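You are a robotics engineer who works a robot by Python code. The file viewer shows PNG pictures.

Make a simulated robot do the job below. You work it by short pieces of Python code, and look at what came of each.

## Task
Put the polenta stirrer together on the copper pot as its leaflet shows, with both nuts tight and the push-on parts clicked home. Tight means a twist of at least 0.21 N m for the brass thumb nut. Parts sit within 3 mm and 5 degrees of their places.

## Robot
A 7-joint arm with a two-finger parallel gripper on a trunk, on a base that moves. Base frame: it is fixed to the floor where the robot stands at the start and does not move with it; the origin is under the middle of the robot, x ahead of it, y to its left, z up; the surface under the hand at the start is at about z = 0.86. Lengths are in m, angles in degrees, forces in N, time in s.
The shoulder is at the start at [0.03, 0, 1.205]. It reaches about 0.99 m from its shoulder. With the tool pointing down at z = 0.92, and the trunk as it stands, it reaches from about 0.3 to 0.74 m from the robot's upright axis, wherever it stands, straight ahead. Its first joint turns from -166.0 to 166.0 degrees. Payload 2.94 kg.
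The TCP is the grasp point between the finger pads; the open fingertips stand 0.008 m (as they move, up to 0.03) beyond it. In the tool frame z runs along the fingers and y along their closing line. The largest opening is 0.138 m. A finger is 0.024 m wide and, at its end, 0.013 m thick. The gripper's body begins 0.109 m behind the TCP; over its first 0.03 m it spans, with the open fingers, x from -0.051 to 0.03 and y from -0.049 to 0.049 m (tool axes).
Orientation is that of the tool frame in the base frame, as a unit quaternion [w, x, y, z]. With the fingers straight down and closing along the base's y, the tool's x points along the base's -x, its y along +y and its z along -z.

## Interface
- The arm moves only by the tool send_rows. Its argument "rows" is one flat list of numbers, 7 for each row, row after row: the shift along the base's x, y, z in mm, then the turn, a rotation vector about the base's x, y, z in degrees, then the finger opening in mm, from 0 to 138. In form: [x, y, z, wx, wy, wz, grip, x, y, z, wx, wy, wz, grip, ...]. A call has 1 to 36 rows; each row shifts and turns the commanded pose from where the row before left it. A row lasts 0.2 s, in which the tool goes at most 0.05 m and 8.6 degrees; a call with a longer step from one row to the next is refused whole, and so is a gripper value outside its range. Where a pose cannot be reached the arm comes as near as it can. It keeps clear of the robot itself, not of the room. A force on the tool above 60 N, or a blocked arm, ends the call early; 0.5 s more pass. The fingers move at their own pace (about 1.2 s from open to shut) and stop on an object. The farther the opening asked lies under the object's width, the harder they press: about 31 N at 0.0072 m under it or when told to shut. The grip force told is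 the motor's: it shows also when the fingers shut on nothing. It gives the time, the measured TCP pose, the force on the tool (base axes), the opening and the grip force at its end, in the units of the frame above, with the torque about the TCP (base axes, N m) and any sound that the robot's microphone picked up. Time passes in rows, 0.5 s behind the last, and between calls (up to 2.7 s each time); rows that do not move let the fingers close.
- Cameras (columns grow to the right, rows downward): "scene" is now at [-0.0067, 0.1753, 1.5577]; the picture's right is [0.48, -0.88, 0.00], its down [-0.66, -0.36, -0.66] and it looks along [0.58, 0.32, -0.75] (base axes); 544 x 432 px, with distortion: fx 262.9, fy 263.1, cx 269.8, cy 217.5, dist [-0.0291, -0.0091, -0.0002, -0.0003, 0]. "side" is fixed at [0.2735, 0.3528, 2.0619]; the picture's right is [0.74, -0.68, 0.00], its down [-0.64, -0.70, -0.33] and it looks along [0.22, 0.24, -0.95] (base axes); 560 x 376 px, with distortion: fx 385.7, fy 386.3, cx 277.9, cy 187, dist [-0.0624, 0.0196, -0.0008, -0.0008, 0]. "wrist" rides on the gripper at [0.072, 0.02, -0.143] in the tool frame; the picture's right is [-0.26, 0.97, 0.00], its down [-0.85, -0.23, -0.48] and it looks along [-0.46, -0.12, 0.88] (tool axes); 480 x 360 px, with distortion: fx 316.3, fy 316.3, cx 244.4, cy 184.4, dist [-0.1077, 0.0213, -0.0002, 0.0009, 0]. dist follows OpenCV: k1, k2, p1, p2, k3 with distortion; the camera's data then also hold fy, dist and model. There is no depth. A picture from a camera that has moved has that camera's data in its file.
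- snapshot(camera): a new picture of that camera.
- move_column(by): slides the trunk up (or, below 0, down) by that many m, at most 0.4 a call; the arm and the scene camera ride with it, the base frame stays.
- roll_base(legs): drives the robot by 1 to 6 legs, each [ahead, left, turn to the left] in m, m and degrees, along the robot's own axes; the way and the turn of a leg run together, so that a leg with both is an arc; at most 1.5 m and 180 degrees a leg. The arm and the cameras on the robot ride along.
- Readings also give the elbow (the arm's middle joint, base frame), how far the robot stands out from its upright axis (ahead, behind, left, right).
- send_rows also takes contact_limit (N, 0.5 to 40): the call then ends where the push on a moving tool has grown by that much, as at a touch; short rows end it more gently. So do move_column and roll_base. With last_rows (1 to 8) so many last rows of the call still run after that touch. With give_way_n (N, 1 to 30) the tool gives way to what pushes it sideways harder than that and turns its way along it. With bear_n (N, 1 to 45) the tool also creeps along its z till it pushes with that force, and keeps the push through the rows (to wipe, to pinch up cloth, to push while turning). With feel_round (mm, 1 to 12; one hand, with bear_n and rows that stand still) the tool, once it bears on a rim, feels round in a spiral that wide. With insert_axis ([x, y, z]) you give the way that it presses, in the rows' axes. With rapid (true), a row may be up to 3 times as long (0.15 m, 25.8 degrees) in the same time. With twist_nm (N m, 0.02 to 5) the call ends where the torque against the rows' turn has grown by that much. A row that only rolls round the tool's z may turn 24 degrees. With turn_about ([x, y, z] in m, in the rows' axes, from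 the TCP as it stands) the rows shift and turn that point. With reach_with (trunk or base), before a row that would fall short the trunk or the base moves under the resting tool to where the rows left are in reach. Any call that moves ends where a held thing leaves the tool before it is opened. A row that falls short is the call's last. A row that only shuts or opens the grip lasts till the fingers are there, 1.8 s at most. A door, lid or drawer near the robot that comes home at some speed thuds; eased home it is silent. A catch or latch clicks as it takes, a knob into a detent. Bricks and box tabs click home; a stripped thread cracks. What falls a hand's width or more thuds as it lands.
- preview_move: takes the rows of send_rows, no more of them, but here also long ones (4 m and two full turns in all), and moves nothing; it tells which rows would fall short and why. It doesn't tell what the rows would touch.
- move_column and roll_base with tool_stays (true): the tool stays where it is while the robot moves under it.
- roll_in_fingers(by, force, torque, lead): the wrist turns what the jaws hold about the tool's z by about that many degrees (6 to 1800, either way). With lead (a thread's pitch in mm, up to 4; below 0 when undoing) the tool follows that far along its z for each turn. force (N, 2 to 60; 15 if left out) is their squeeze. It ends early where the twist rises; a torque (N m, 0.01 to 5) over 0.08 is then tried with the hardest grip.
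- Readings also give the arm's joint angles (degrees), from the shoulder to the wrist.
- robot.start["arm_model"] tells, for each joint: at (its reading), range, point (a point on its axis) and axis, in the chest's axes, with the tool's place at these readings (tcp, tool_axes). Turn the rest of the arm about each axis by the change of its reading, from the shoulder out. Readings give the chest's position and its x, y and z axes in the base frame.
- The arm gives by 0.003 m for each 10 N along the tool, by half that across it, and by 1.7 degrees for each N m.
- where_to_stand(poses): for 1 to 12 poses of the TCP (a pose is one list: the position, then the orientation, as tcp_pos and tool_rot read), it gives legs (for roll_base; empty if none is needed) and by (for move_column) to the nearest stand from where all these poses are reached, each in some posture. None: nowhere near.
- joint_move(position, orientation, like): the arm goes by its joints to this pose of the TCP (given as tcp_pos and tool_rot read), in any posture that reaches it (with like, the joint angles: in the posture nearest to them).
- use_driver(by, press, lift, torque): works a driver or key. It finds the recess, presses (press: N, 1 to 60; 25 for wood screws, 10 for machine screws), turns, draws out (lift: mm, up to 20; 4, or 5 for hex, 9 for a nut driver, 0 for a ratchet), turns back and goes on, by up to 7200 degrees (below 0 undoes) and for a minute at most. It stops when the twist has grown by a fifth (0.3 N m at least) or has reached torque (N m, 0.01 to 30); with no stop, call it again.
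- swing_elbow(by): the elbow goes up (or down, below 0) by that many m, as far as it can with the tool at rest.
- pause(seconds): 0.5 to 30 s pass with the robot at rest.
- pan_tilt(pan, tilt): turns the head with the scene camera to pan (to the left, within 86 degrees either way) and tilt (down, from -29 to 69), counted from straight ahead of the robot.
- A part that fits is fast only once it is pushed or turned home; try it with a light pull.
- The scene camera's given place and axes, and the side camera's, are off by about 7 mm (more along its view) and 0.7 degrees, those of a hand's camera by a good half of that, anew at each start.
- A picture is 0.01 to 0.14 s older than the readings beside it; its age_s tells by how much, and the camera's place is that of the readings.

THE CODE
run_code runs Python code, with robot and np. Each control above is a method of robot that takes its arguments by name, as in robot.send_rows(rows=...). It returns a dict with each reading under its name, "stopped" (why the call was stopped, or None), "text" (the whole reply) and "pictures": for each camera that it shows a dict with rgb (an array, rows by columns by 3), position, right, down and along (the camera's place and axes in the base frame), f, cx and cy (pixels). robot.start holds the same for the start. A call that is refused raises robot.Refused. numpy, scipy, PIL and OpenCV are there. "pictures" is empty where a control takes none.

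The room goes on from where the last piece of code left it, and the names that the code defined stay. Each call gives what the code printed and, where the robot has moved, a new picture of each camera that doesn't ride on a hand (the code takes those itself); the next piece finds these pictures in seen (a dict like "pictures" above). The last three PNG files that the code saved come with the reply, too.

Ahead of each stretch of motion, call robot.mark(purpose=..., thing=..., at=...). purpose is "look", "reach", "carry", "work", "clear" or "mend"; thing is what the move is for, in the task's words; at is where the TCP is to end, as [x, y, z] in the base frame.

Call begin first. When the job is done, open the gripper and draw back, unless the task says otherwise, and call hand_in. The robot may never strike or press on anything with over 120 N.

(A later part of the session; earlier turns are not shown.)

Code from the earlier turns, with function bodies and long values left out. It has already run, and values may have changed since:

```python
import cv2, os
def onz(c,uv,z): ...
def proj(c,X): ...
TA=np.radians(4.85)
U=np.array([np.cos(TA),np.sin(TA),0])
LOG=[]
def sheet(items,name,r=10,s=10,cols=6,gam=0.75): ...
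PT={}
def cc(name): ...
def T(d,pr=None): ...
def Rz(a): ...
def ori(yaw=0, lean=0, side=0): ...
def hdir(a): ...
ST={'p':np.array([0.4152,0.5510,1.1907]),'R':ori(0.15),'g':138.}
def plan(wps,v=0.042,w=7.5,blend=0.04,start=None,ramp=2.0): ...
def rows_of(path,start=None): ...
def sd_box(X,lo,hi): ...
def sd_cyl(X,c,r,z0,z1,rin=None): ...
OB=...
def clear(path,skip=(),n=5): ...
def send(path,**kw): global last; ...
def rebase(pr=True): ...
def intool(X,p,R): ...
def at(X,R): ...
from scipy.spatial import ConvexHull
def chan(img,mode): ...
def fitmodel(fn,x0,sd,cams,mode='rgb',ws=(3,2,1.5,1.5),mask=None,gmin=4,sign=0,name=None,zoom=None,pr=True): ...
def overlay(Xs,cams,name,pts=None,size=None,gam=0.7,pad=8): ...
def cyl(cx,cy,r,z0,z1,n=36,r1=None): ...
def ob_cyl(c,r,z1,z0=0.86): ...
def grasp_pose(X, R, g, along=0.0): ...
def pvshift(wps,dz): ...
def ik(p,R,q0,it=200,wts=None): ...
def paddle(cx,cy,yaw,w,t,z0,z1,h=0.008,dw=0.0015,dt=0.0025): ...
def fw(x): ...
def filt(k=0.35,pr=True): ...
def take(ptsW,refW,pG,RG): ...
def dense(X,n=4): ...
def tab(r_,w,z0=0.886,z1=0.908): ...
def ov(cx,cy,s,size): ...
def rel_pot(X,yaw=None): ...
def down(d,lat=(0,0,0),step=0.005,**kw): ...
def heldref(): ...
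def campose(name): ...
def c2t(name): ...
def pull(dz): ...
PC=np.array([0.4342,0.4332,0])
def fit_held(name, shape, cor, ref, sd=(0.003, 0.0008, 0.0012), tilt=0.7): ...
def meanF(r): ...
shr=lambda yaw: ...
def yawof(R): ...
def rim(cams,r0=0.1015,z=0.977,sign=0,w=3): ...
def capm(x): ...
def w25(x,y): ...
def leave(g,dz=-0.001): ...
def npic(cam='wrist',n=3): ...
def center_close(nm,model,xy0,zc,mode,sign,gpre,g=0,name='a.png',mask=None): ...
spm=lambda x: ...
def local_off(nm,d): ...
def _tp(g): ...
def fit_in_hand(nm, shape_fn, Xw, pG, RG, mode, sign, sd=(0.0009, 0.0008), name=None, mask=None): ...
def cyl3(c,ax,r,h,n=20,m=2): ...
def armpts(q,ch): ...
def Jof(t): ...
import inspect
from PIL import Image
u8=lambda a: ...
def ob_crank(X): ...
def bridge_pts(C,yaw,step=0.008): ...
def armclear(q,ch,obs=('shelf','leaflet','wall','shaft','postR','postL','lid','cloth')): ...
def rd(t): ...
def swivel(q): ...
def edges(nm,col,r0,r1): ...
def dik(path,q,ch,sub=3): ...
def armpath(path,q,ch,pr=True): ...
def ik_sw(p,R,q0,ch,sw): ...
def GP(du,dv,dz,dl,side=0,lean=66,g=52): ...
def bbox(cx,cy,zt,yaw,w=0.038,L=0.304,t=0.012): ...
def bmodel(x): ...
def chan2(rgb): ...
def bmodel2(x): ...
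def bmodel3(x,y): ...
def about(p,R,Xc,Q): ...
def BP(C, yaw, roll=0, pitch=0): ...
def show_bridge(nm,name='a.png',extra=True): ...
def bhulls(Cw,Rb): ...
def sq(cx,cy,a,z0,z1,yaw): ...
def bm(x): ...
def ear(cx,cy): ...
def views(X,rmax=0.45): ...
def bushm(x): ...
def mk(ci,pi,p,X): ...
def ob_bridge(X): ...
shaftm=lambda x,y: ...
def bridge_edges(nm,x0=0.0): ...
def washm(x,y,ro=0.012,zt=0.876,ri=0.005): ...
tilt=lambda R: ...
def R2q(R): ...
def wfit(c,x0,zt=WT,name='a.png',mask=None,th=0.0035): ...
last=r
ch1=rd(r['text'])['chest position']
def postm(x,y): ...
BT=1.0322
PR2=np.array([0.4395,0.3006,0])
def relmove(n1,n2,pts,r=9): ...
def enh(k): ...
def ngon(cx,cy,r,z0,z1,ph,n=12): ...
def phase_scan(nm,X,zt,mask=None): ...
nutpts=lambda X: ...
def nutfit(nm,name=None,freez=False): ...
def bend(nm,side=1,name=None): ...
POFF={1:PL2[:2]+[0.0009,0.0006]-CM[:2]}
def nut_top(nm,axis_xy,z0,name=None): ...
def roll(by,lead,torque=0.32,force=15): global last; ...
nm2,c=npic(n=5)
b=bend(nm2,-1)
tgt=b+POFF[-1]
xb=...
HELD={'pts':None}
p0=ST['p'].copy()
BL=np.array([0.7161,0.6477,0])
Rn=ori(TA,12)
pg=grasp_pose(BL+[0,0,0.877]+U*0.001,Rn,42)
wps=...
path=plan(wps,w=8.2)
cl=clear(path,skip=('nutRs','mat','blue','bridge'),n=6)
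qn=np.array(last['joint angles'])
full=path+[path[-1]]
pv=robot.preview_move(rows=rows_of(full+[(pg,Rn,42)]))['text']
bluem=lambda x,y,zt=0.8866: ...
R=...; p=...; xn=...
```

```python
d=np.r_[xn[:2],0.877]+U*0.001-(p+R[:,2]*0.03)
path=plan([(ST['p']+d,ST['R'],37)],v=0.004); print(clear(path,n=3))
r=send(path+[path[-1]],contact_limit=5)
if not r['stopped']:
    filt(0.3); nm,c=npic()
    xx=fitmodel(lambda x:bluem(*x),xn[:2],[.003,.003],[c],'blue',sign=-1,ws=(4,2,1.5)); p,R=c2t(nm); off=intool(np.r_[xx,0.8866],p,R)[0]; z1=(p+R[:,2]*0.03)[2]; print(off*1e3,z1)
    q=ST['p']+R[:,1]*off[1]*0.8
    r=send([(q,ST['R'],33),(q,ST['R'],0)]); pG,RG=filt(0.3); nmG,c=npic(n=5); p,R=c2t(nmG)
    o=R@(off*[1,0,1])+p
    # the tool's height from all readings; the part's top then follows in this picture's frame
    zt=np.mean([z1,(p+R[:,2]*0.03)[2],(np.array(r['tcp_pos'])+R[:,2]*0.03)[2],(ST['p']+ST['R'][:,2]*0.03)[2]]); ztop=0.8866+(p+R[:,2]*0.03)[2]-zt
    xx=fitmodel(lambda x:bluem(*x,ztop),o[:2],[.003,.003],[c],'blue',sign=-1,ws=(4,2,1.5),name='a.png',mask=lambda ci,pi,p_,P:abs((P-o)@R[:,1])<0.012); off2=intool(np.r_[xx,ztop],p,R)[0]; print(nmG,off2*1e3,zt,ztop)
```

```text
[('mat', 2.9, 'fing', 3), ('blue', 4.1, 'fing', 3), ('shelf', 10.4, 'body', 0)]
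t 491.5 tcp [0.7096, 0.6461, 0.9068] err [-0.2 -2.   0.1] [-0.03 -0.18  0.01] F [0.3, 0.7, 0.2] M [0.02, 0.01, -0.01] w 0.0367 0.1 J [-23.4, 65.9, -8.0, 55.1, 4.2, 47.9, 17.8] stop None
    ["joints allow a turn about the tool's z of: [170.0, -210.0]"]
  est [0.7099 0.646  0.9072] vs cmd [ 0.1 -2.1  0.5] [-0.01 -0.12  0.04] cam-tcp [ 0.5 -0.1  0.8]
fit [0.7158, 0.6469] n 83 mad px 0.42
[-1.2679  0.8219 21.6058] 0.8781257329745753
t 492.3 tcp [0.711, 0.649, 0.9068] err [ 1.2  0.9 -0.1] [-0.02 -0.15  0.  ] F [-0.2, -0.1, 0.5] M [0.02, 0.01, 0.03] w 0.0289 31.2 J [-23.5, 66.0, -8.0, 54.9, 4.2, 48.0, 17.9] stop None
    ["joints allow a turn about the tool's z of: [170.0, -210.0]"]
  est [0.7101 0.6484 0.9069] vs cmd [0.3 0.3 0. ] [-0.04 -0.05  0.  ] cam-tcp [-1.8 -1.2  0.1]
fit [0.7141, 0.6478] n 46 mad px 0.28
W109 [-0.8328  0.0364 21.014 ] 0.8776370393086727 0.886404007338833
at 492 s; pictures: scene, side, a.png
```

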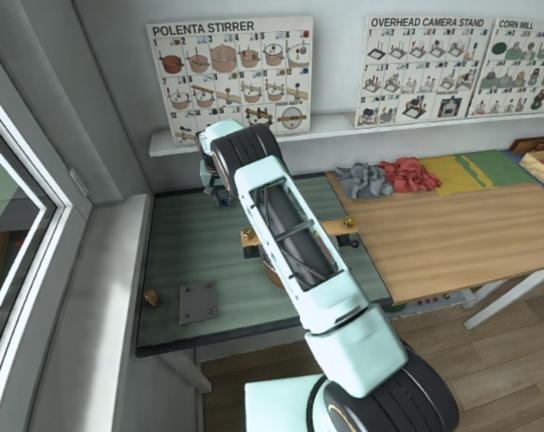

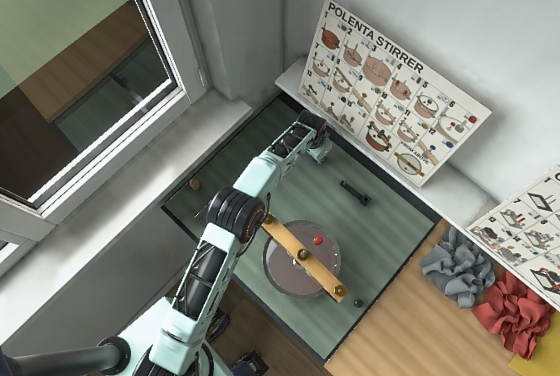

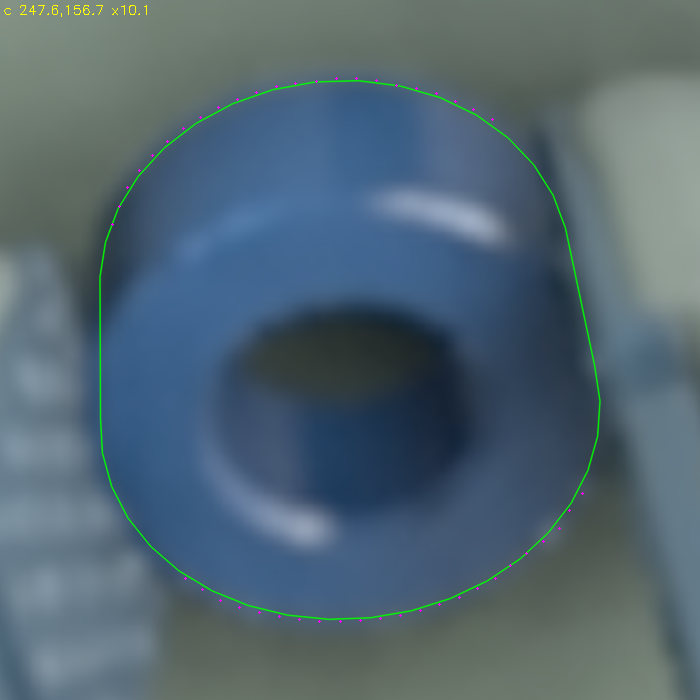

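```python
Xn=np.r_[xx,ztop]; take(cyl(*xx,0.0144,ztop-0.0142,ztop,24),Xn,p,R); del OB['blue']
R0=ST['R'].copy(); Rp=Rz(-3)@R0; SH=np.array([0.4333,0.4328,0]); Xt=SH+[0.052,0,1.116]
wps=[(ST['p']-U*0.005+[0,0,0.004],R0,0,0.004,0.012),(ST['p']-U*0.05+[0,-0.005,0.014],R0,0,0.025,0.03),(at([0.575,0.52,1.07],Rp),Rp,0,0.07),(at(Xt,Rp),Rp,0,0,0.035)]
path=plan(wps); cl=clear(path,skip=('mat',),n=4); print(len(path),cl); qn=np.array(last['joint angles']); armpath(path,qn,ch1); print(min(q[1] for q,_ in dik(path,qn,ch1)))
pv=robot.preview_move(rows=rows_of(path))['text']; print(pv[:300])
if cl[0][1]>6 and 'every row is in reach' in pv:
    robot.mark(purpose='carry',thing='blue collar',at=list(at(SH+[0,0,1.054],Rp)))
    r=send(path); p_,R_=filt(0.3); nmA,cA=npic(n=5); print(nmA,R_@HELD['ref']+p_-SH)
    overlay([cyl(*SH[:2],0.0157,BT,1.0398),cyl(*SH[:2],0.0035,1.091,1.091)]+shaftm(*SH[:2])[:3],[cA],'b.png',pad=10,size=800)
    if (R_@HELD['ref']+p_)[2]>1.112:
        r=robot.roll_base(legs=[[-0.05,0,0]]); last=r; LOG.append(r['text']); ch1=rd(r['text'])['chest position']; print(ch1,r['stopped'],r['joint angles'])
        rebase(); nm,c=npic(n=5); p,R=c2t(nm); Xh=R@HELD['ref']+p; print(nm,Xh-SH)
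        overlay(bluem(*Xh)+[cyl(*SH[:2],0.0157,BT,1.0398)]+shaftm(*SH[:2])[:3],[c],'a.png',pad=10,size=900)
```

```text
14 [('shelf', 9.4, 'body', 1), ('leaflet', 30.0, 'wrist', 0), ('shaft', 31.8, 'held', 13), ('bushS', 64.5, 'held', 12)]
  arm [(('wjoint', 'shelf'), 44.7, 0), (('wjoint', 'leaflet'), 48.7, 0), (('fore', 'leaflet'), 105.4, 0), (('fore', 'shelf'), 108.6, 0)] maxerr 0.0 q [-14.   7. -14. 115.   1.  46.   3.] sw 2
7.143906328112902
every row is in reach
t 495.4 tcp [0.4818, 0.4312, 1.1341] err [ 1.7 -1.8 -2.3] [0.29 0.09 0.15] F [-0.5, -0.3, -1.0] M [0.02, 0.01, -0.02] w 0.0289 30.4 J [-14.8, 7.6, -14.6, 114.7, 2.0, 46.0, 1.6] stop None
    ["joints allow a turn about the tool's z of: [220.0, -180.0]"]
  est [0.4821 0.431  1.1346] vs cmd [ 2.  -2.  -1.8] [0.23 0.07 0.07] cam-tcp [ 0.6 -0.4  1. ]
W110 [ 0.054  -0.0019  1.1142]
[-0.0491  0.4274  1.2055] None [-14.9, 7.5, -14.6, 114.8, 1.8, 45.8, 1.9]
  est [0.4314 0.4314 1.1352] vs cmd [-49.3  -1.1  -0.6] [-0.11 -0.08 -0.01] cam-tcp [0.6 0.7 1. ]
W111 [ 0.0038 -0.001   1.1153]
at 497 s; pictures: scene, side, b.png, a.png
```

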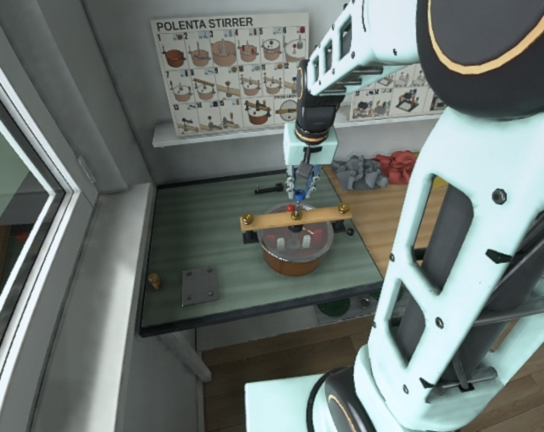

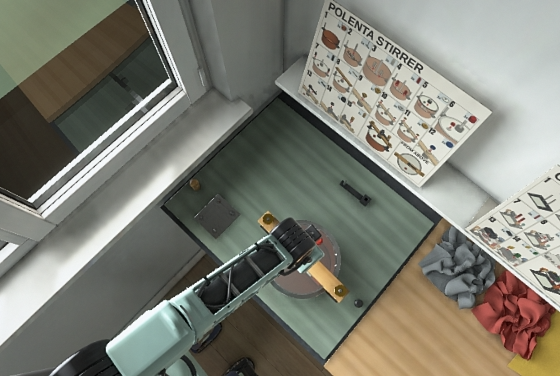

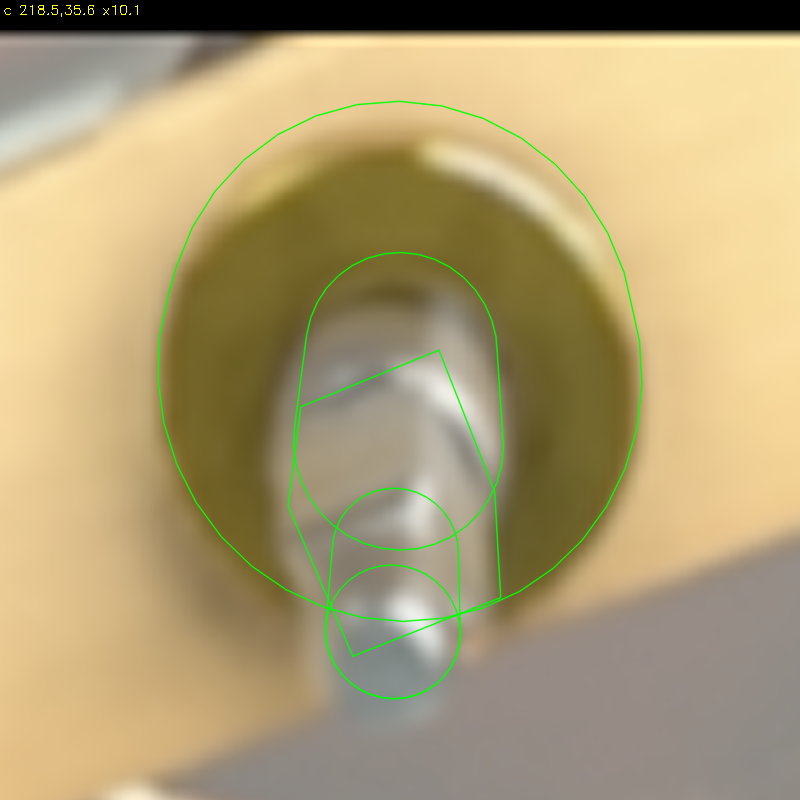

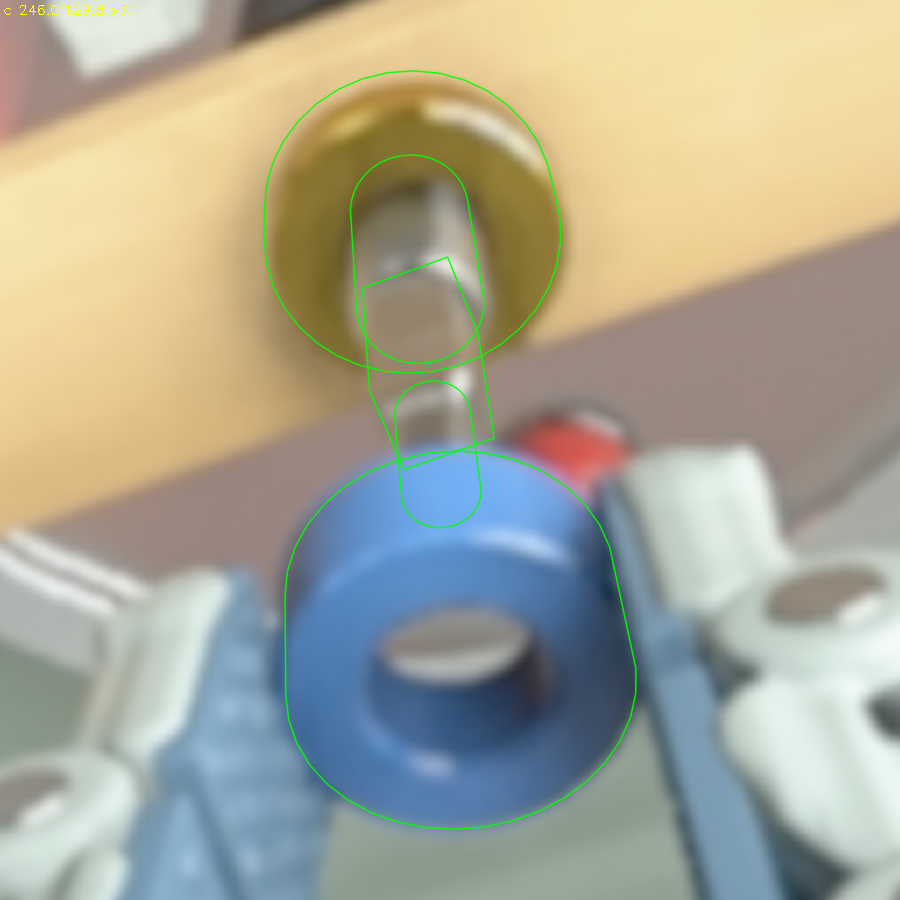

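```python
def bushfit(nm,name=None,zt=1.0395):
    c=cc(nm); p,R=c2t(nm); v=(SH-c['position'])*[1,1,0]; v/=np.linalg.norm(v)
    return fitmodel(lambda x:[cyl(x[0],x[1],0.0155,zt-0.001,zt-0.001)[:36]],SH[:2],[.002,.002],[c],'gray',sign=1,ws=(3,2,1.5),name=name,mask=lambda ci,pi,q,P:(P-SH)@v<0.009,gmin=3)
xb=bushfit(nm,'b.png'); print((xb-SH[:2])*1e3,(bushfit(nmA)-SH[:2])*1e3)
lat=np.r_[xb-Xh[:2],0]; print(lat*1e3)
pa=[(ST['p']+lat*f+[0,0,-z],ST['R'],0) for f,z in((0.5,0.001),(0.9,0.004),(1,0.008),(1,0.013),(1,0.018),(1,0.021),(1,0.021))]
r=send(pa,contact_limit=3)
p_,R_=filt(0.3); nm,c=npic(n=5); p,R=c2t(nm); Xh=R@HELD['ref']+p; xb=bushfit(nm); print(nm,'shaft minus collar',(xb-Xh[:2])*1e3,Xh[2],(R_@HELD['ref']+p_)[2])
overlay(bluem(*Xh)+[cyl(*Xh[:2],0.0074,Xh[2],Xh[2]),cyl(*xb,0.0155,1.0385,1.0385),cyl(*xb,0.0035,1.091,1.091)]+shaftm(*xb)[1:3],[c],'a.png',pad=10,size=900)
```

```text
fit [0.4318, 0.4338] n 43 mad px 0.23
fit [0.4352, 0.4317] n 50 mad px 0.35
[-1.4877  0.9877] [ 1.8876 -1.0599]
[-5.2736  1.9882  0.    ]
t 498.2 tcp [0.4254, 0.4338, 1.1145] err [-0.8  0.5  0.3] [-0.12  0.04 -0.02] F [0.5, -0.5, 0.5] M [0.0, -0.02, 0.03] w 0.0289 30.6 J [-14.9, 8.4, -14.4, 117.5, 2.1, 42.3, 2.0] stop None
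    ["joints allow a turn about the tool's z of: [220.0, -180.0]"]
  est [0.4262 0.4332 1.1149] vs cmd [ 0.1 -0.2  0.7] [ 0.02  0.05 -0.03] cam-tcp [ 1.6 -1.3  0.8]
fit [0.4316, 0.4327] n 44 mad px 0.18
W112 shaft minus collar [-0.6329  0.129 ] 1.094840370027636 1.09451759362131
at 498 s; pictures: scene, side, b.png, a.png
```

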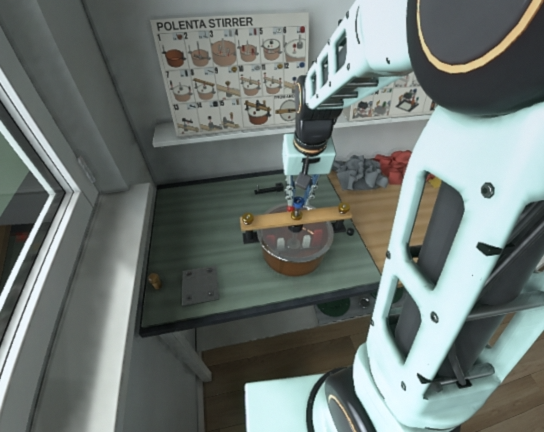

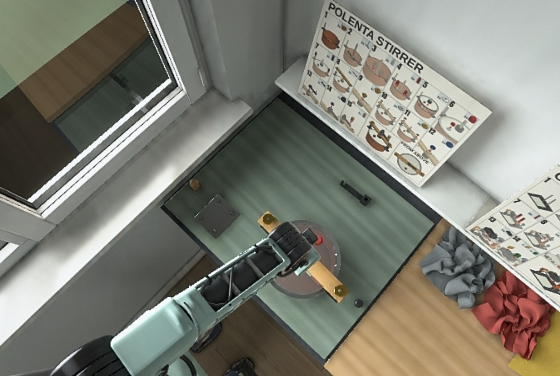

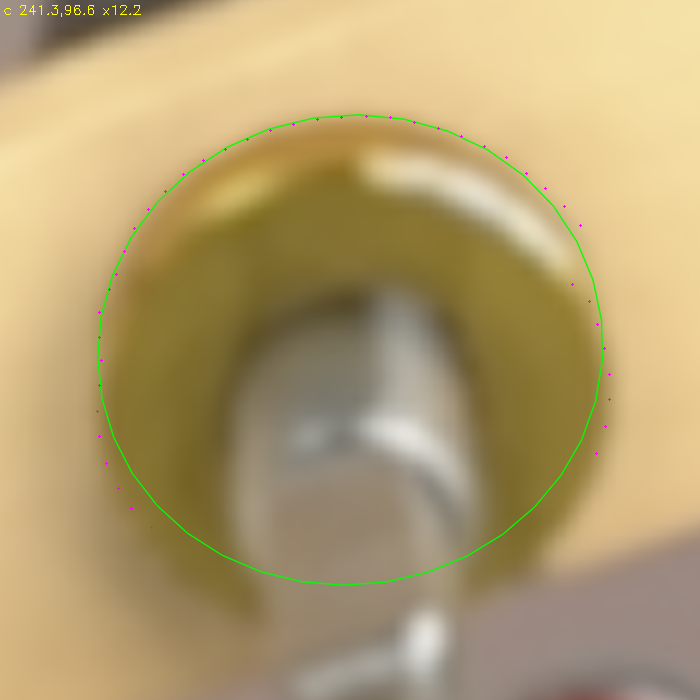

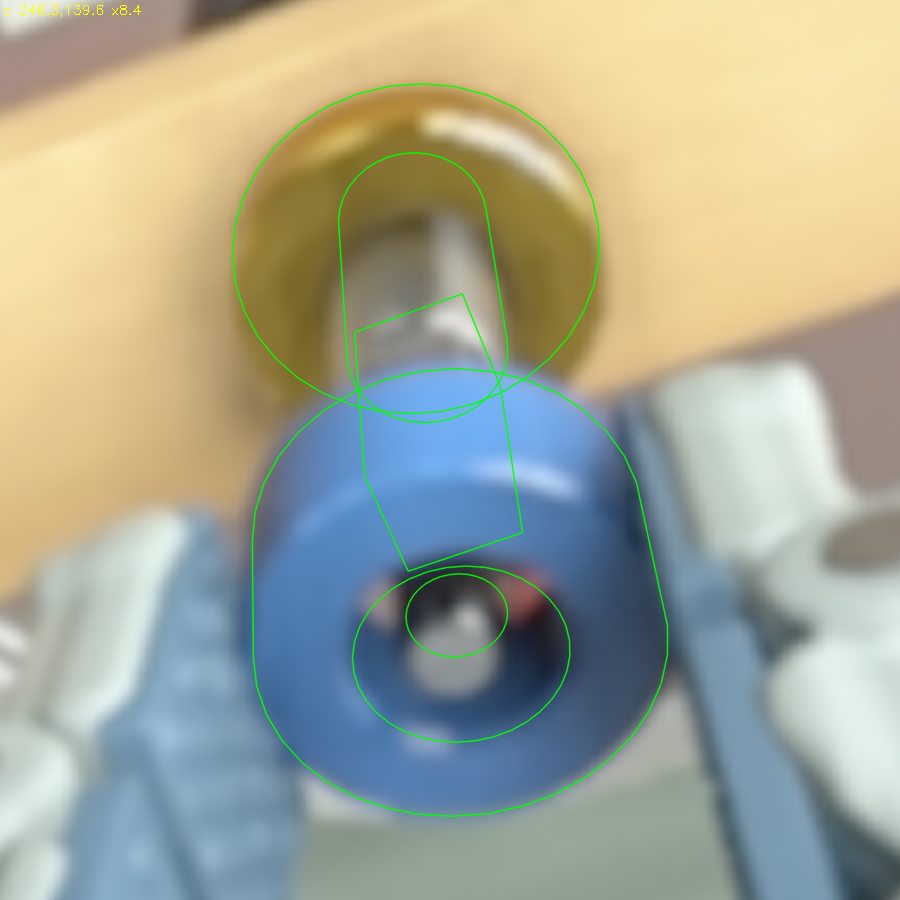

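```python
def bushfit(nm,name=None,zt=1.0395,x0=None):
    c=cc(nm); p,R=c2t(nm); v=(SH-c['position'])*[1,1,0]; v/=np.linalg.norm(v)
    return fitmodel(lambda x:[cyl(x[0],x[1],0.0156,BT+0.0008,zt-0.0005)],SH[:2] if x0 is None else x0,[.002,.002],[c],'gray',sign=1,ws=(3,2,1.5),name=name,mask=lambda ci,pi,q,P:(P-SH)@v<0.006,gmin=3)
xb=bushfit(nm,'b.png',x0=[0.4345,0.432]); print((xb-Xh[:2])*1e3,(bushfit('W111')-SH[:2])*1e3,(bushfit('W110',x0=[0.435,0.432])-SH[:2])*1e3)
f=ov(246.3,139.6,8.4,900); q=f(453,660)
for z in(1.090,1.091,1.092,1.093): print(z,(onz(c,q,z)-Xh)[:2]*1e3)
f2=ov(218.5,35.6,10.1,800); print(T({'W110':f2(385,680),nm:q},'tip'))
```

```text
fit [0.434, 0.4321] n 43 mad px 0.25
fit [0.4339, 0.4333] n 40 mad px 0.19
fit [0.4362, 0.4314] n 44 mad px 0.37
[ 1.8104 -0.497 ] [0.6323 0.4622] [ 2.8722 -1.4472]
1.09 [ 3.5496 -1.4026]
1.091 [ 2.8267 -1.2373]
1.092 [ 2.1039 -1.072 ]
1.093 [ 1.381  -0.9068]
tip [0.436  0.4312 1.0897] uv [0.4709 0.3928 1.0897] [[-0.16, 0.05], [0.15, -0.04]]
[0.436  0.4312 1.0897]
at 498 s; pictures: b.png
```

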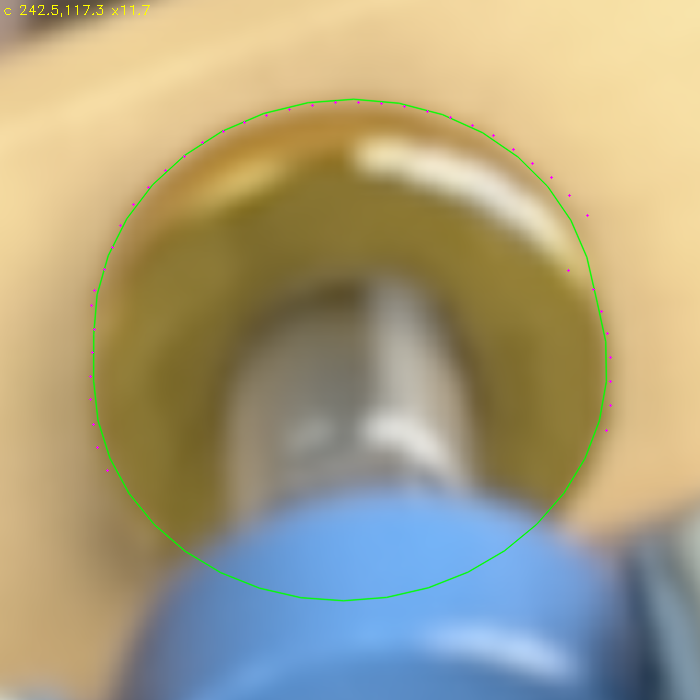

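```python
lat=np.array([0.0021,-0.0008,0])
pa=[(ST['p']+lat*0.7,ST['R'],0),(ST['p']+lat+[0,0,-0.001],ST['R'],0)]+[(ST['p']+lat+[0,0,-z],ST['R'],0) for z in np.arange(0.003,0.046,0.0025)]
r=send(pa,contact_limit=6)
p_,R_=filt(0.3); nm,c=npic(n=5); p,R=c2t(nm); Xh=R@HELD['ref']+p; print(nm,Xh,(R_@HELD['ref']+p_))
overlay(bluem(*Xh)+[cyl(*Xh[:2],0.0074,Xh[2],Xh[2]),cyl(*Xh[:2],0.0035,1.091,1.091)]+shaftm(*Xh[:2])[1:2],[c],'a.png',pad=16,size=900)
```

```text
t 502.8 tcp [0.4271, 0.4327, 1.0757] err [-1.2  0.2  6.8] [-0.12  0.03 -0.01] F [-0.4, 0.8, 0.4] M [0.02, 0.01, -0.04] w 0.0289 30.4 J [-14.0, 12.4, -13.7, 120.1, 3.9, 35.8, 0.4] stop stopped in row 20: the force on the tool changed by as much as was asked; the commanded pose now lies on the row's line, as far along as the tool got
    ["joints allow a turn about the tool's z of: [220.0, -230.0]", "stopped in row 20: the force on the tool changed by as much as was asked; the commanded pose now lies on the row's line, as far along as the tool got"]
  est [0.4277 0.4324 1.0756] vs cmd [ 0.6 -0.3 -0.1] [ 0.11 -0.02 -0.02] cam-tcp [ 1.2 -0.6 -0.3]
W113 [0.4335 0.4321 1.0551] [0.4329 0.4322 1.0552]
at 503 s; pictures: scene, side, a.png
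```

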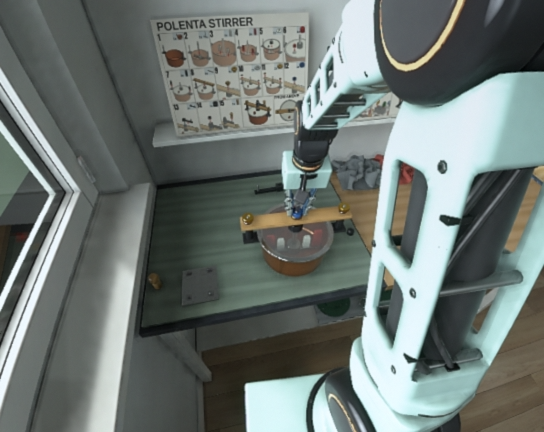

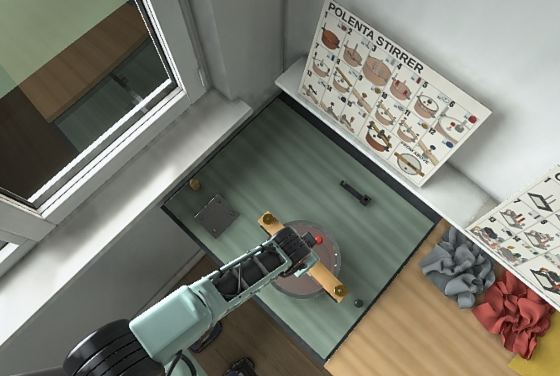

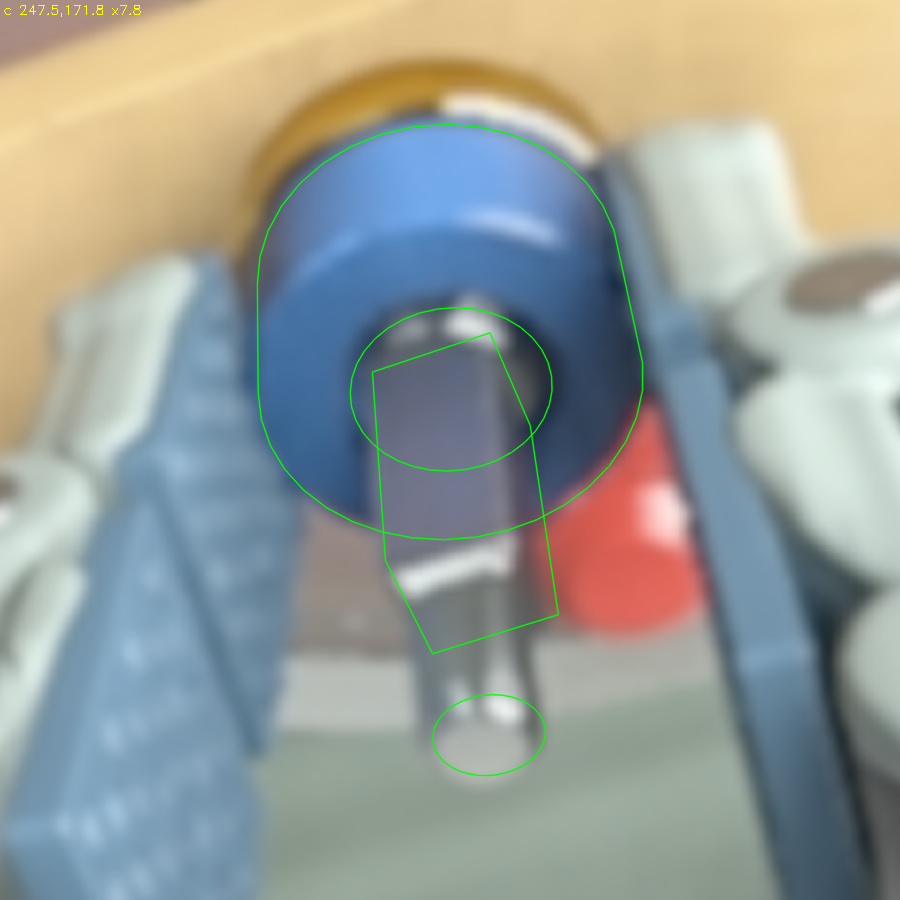

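```python
robot.mark(purpose='work',thing='blue collar',at=list(ST['p']-[0,0,0.001]))
r=down(0.008,step=0.0015,contact_limit=15)
p_,R_=filt(0.3); print(R_@HELD['ref']+p_)
nmC,c=npic(n=5)
print(views(PT['crankH'],0.36))
sheet([(k,cc(k),proj(cc(k),(PT['crankH']*2+PT['crankP'])/3)[0]) for k,_,_,_ in views(PT['crankH'],0.45)],'a.png',r=50,s=3,cols=5,gam=0.55)
```

```text
t 504.6 tcp [0.4274, 0.4326, 1.0756] err [ 0.1 -0.   7.9] [ 0.17 -0.57  0.15] F [0.2, 0.5, 1.7] M [-0.04, 0.02, 0.01] w 0.0289 30.3 J [-14.0, 12.2, -13.7, 120.4, 3.7, 35.3, 0.5] stop stopped in row 6: the force on the tool changed by as much as was asked; the commanded pose now lies on the row's line, as far along as the tool got
    ["joints allow a turn about the tool's z of: [220.0, -230.0]", "stopped in row 6: the force on the tool changed by as much as was asked; the commanded pose now lies on the row's line, as far along as the tool got"]
  est [0.428 0.433 1.075] vs cmd [ 0.6  0.4 -0.6] [-0.06  0.04 -0.05] cam-tcp [ 1.1  0.9 -1.3]
[0.4334 0.4328 1.0546]
[('W51', [144.0, 349.0], np.float64(0.15), 59), ('W53', [143.0, 347.0], np.float64(0.147), 58), ('W80', [403.0, 97.0], np.float64(0.172), 51), ('W81', [410.0, 88.0], np.float64(0.165), 52), ('W82', [410.0, 88.0], np.float64(0.165), 52), ('W83', [372.0, 144.0], np.float64(0.223), 48)]
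at 505 s; pictures: scene, side, a.png
```

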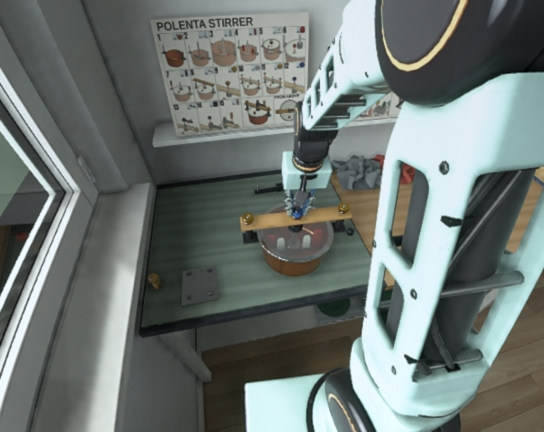

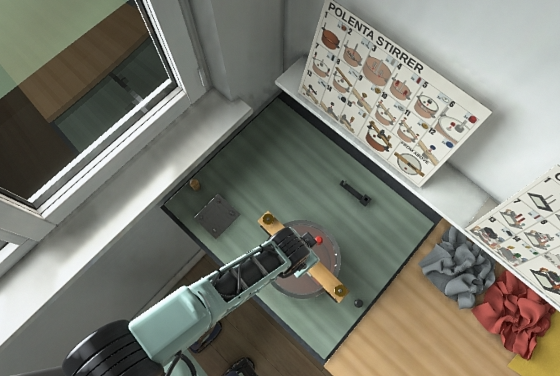

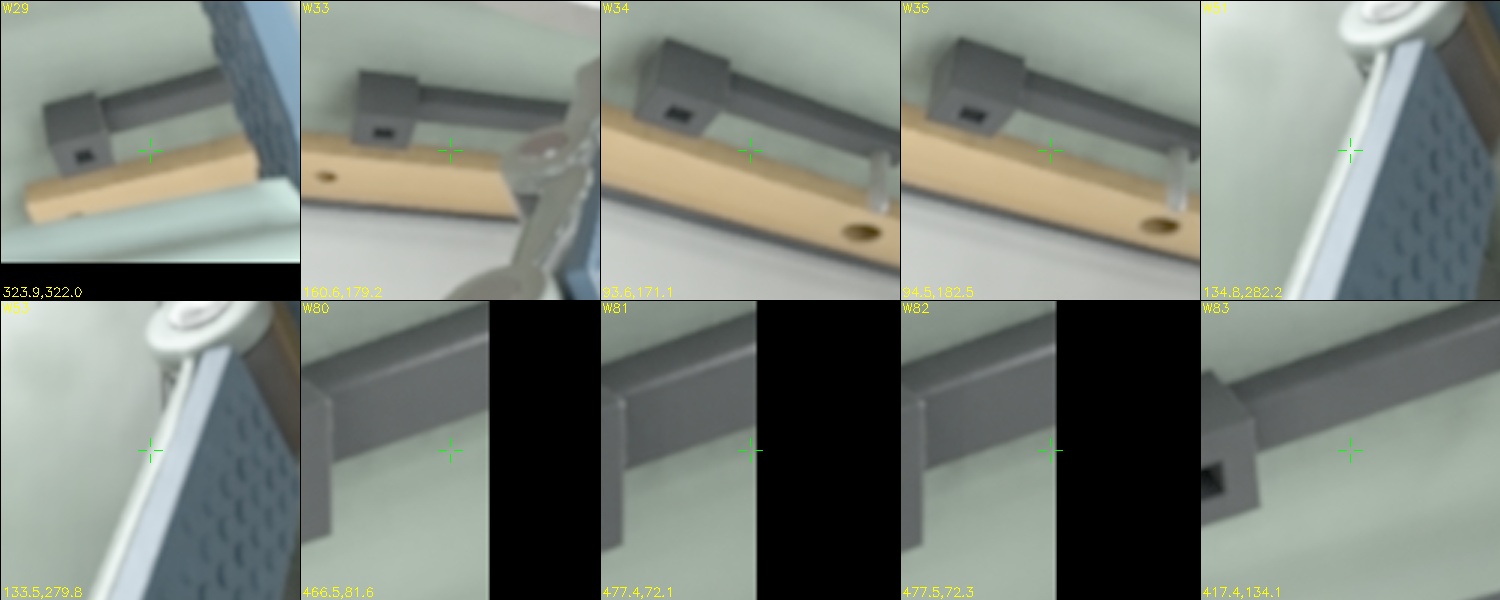

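```python
SH=np.array([0.4334,0.4325,0])
def rect(nm,z,C,half=0.13,s=3500,gain=None):
    c=cc(nm); n=int(2*half*s); g=(np.arange(n)-n/2+.5)/s; a,b=np.meshgrid(-g,-g,indexing='ij')
    P=C*[1,1,0]+a.reshape(-1,1)*hdir(2.1)+b.reshape(-1,1)*hdir(92.1)+[0,0,z]; q=proj(c,P).astype(np.float32)
    im=cv2.remap(c['rgb'].astype(np.float32),q[:,0].reshape(n,n),q[:,1].reshape(n,n),cv2.INTER_CUBIC)
    if gain: im=(im-gain[0])*gain[1]
    im=np.ascontiguousarray(u8(im)); cv2.line(im,(0,n//2),(n,n//2),(0,255,0),1); cv2.line(im,(n//2,0),(n//2,n),(0,255,0),1); cv2.putText(im,nm,(4,14),0,0.5,(255,255,0),1); return im
nS,cS=npic('scene',10); nD,cD=npic('side',10)
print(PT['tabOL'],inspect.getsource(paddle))
Image.fromarray(np.vstack([np.hstack([rect(k,0.94,PC,0.1,2800,(50,2)) for k in(nS,'C55',nD)]),np.hstack([rect(k,0.94,PC,0.1,2800,(50,2)) for k in('W111','W110',nmC)])])).save('a.png')
Image.fromarray(np.hstack([rect(k,1.0765,SH,0.012,25000) for k in(nmC,'W111','W110')])).save('b.png')
def crankm(x):
    cx,cy,yaw,a,zt,w,za,L=x
    return [sq(cx,cy,a,0.8725,zt,yaw),np.array([[i*w/2,j,z] for i in(-1,1) for j in(a/2,L) for z in(0.8725,za)])@Rz(yaw).T+[cx,cy,0]]
cams=[cc(k) for k in('W83','W82','W34')]
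def mk(ci,pi,q,P):
    if not(3<q[0]<476): return False
    o=proj(cams[ci],crankm(xc0)[1-pi]); o=o[ConvexHull(o).vertices].astype(np.float32)
    return cv2.pointPolygonTest(o,(float(q[0]),float(q[1])),True)<-2
xc0=[*PT['crankH'][:2],6.5,0.025,0.8976,0.014,0.883,0.094]
xc=fitmodel(crankm,xc0,[.002,.002,2,.002,.002,.002,.002,.003],cams,'gray',sign=1,mask=mk,name='c.png',zoom=560,ws=(4,3,2,1.5))
```

```text
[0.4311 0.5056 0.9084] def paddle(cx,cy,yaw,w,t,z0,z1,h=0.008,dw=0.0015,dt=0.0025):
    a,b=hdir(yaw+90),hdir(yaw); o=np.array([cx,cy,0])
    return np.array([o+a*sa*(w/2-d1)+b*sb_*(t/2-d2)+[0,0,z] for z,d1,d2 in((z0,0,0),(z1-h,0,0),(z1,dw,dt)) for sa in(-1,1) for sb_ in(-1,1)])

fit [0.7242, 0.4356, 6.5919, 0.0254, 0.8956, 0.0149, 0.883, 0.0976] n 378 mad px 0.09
at 505 s; pictures: a.png, b.png, c.png
```

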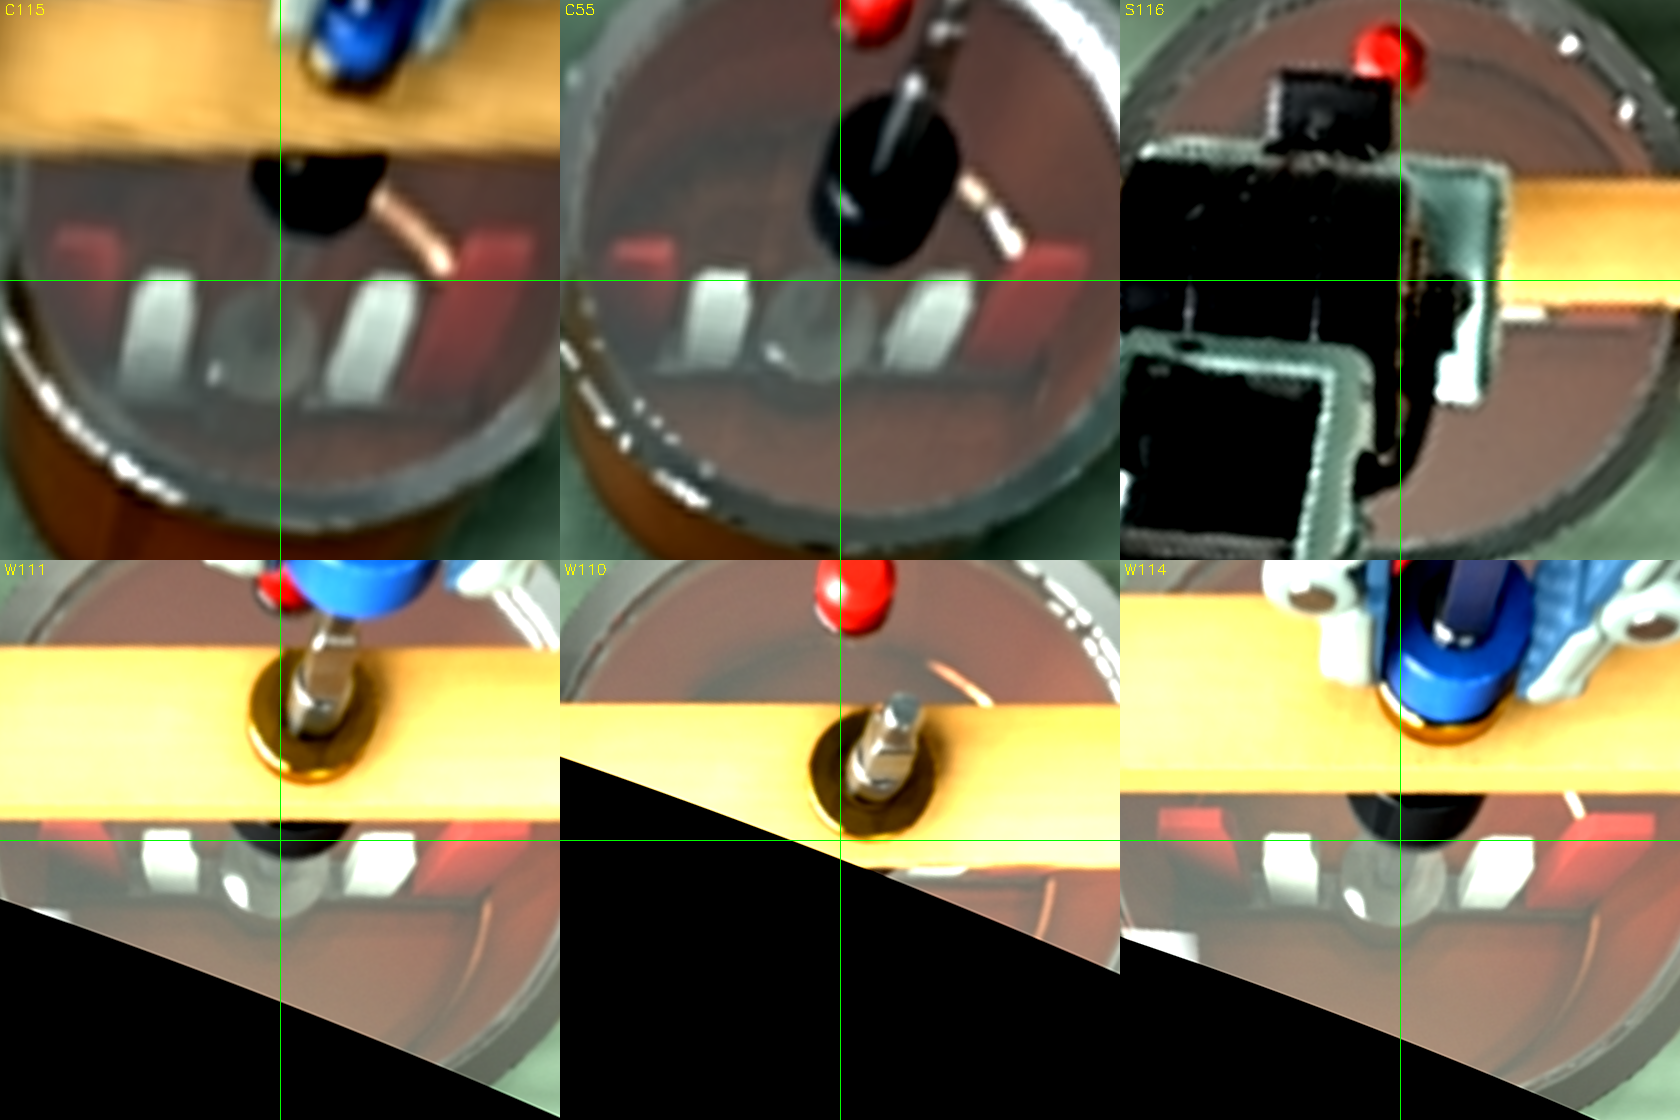

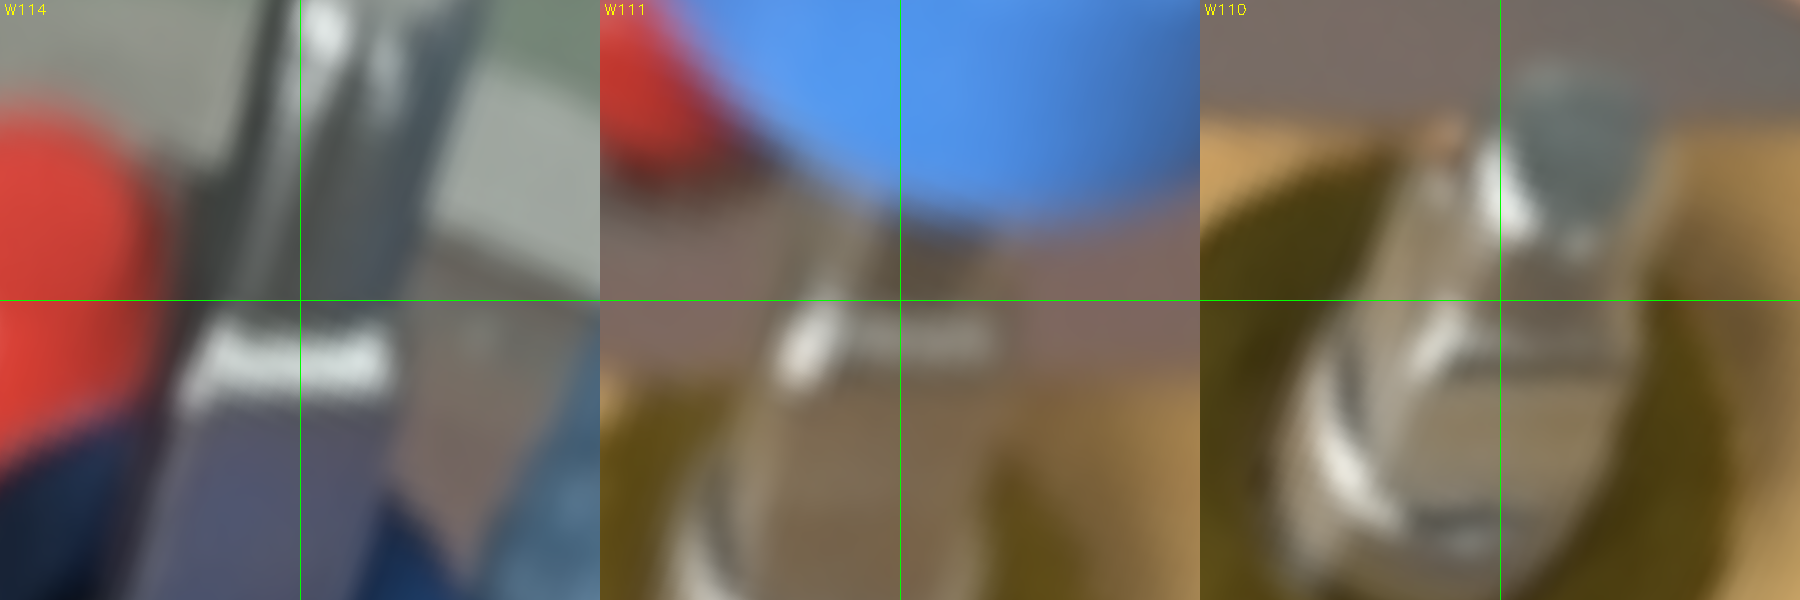

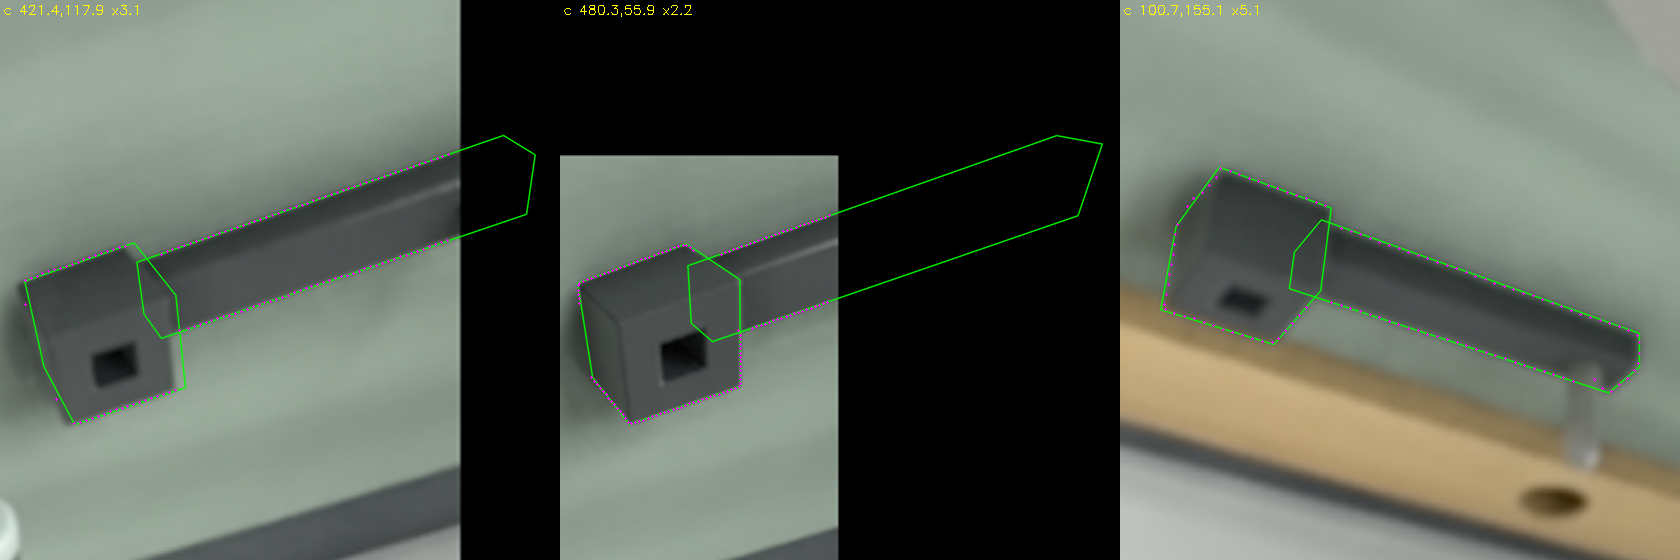

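```python
HELD={'pts':None}; ST['g']=0; rebase(False); OB['collar']=ob_cyl(SH,0.0146,1.0555,1.04); OB['shaft']=ob_cyl(SH,0.0064,1.092,0.87)
CK=np.array([0.7236,0.4354,0]); CY=6.6
def ob_crank(X):
    Y=(X-CK)@Rz(CY); return np.minimum.reduce([sd_box(Y,[-.0127,-.0127,0.86],[.0127,.0127,0.897]),sd_box(Y,[-.0075,0,0.86],[.0075,.098,0.883]),sd_cyl(X,PT['crankP'],0.0045,0.86,0.914)])
OB['crank']=ob_crank
p0,rel,s1=leave(39,0)
Rn=ori(CY,10.5); pg=grasp_pose(CK+[0,0,0.8862]+hdir(CY)*0.0005,Rn,38); print(clear([(pg,Rn,38)]))
wps=[(p0+[0,0,0.062],ST['R'],39,0.012,0.03),(p0+[0.11,0,0.06],ST['R'],39,0.06),(pg-U*0.07+[0,0,0.075],Rn,39,0.04),(pg-U*0.033+[0,0,0.008],Rn,39,0.015,0.025),(pg-U*0.009+[0,0,0.004],Rn,39,0,0.015)]
path=plan(wps,start=s1); cl=clear(path,skip=('collar','mat','crank','bushS'),n=6); print(len(path),cl,clear(path,n=5)); qn=np.array(last['joint angles']); armpath(path+[(pg,Rn,39)],qn,ch1); print(min(q[1] for q,_ in dik(path,qn,ch1)))
full=rel+path+[path[-1]]; pv=robot.preview_move(rows=rows_of(full+[(pg,Rn,39)]))['text']; print(pv[:300])
```

```text
[('crank', 1.7, 'fing', 0), ('shelf', 5.0, 'body', 0), ('mat', 12.0, 'fing', 0), ('leaflet', 33.0, 'wrist', 0), ('lid', 81.7, 'cam', 0)]
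16 [('shelf', 8.0, 'body', 15), ('shaft', 12.8, 'fing', 0), ('bridge', 17.7, 'fing', 0), ('lid', 37.5, 'fing', 0), ('leaflet', 40.8, 'wrist', 15), ('redcap', 66.0, 'fing', 0)] [('collar', 4.6, 'fing', 0), ('crank', 6.1, 'fing', 13), ('shelf', 8.0, 'body', 15), ('bushS', 11.4, 'fing', 0), ('shaft', 12.8, 'fing', 0)]
  arm [(('wjoint', 'shelf'), 52.6, 16), (('wjoint', 'leaflet'), 53.1, 16), (('fore', 'shelf'), 112.1, 16), (('fore', 'leaflet'), 114.7, 16)] maxerr 0.0 q [ -3.  72.  -8.  41.  10.  57. -10.] sw 8
7.117787293627414
every row is in reach
at 505 s; pictures: scene, side
```

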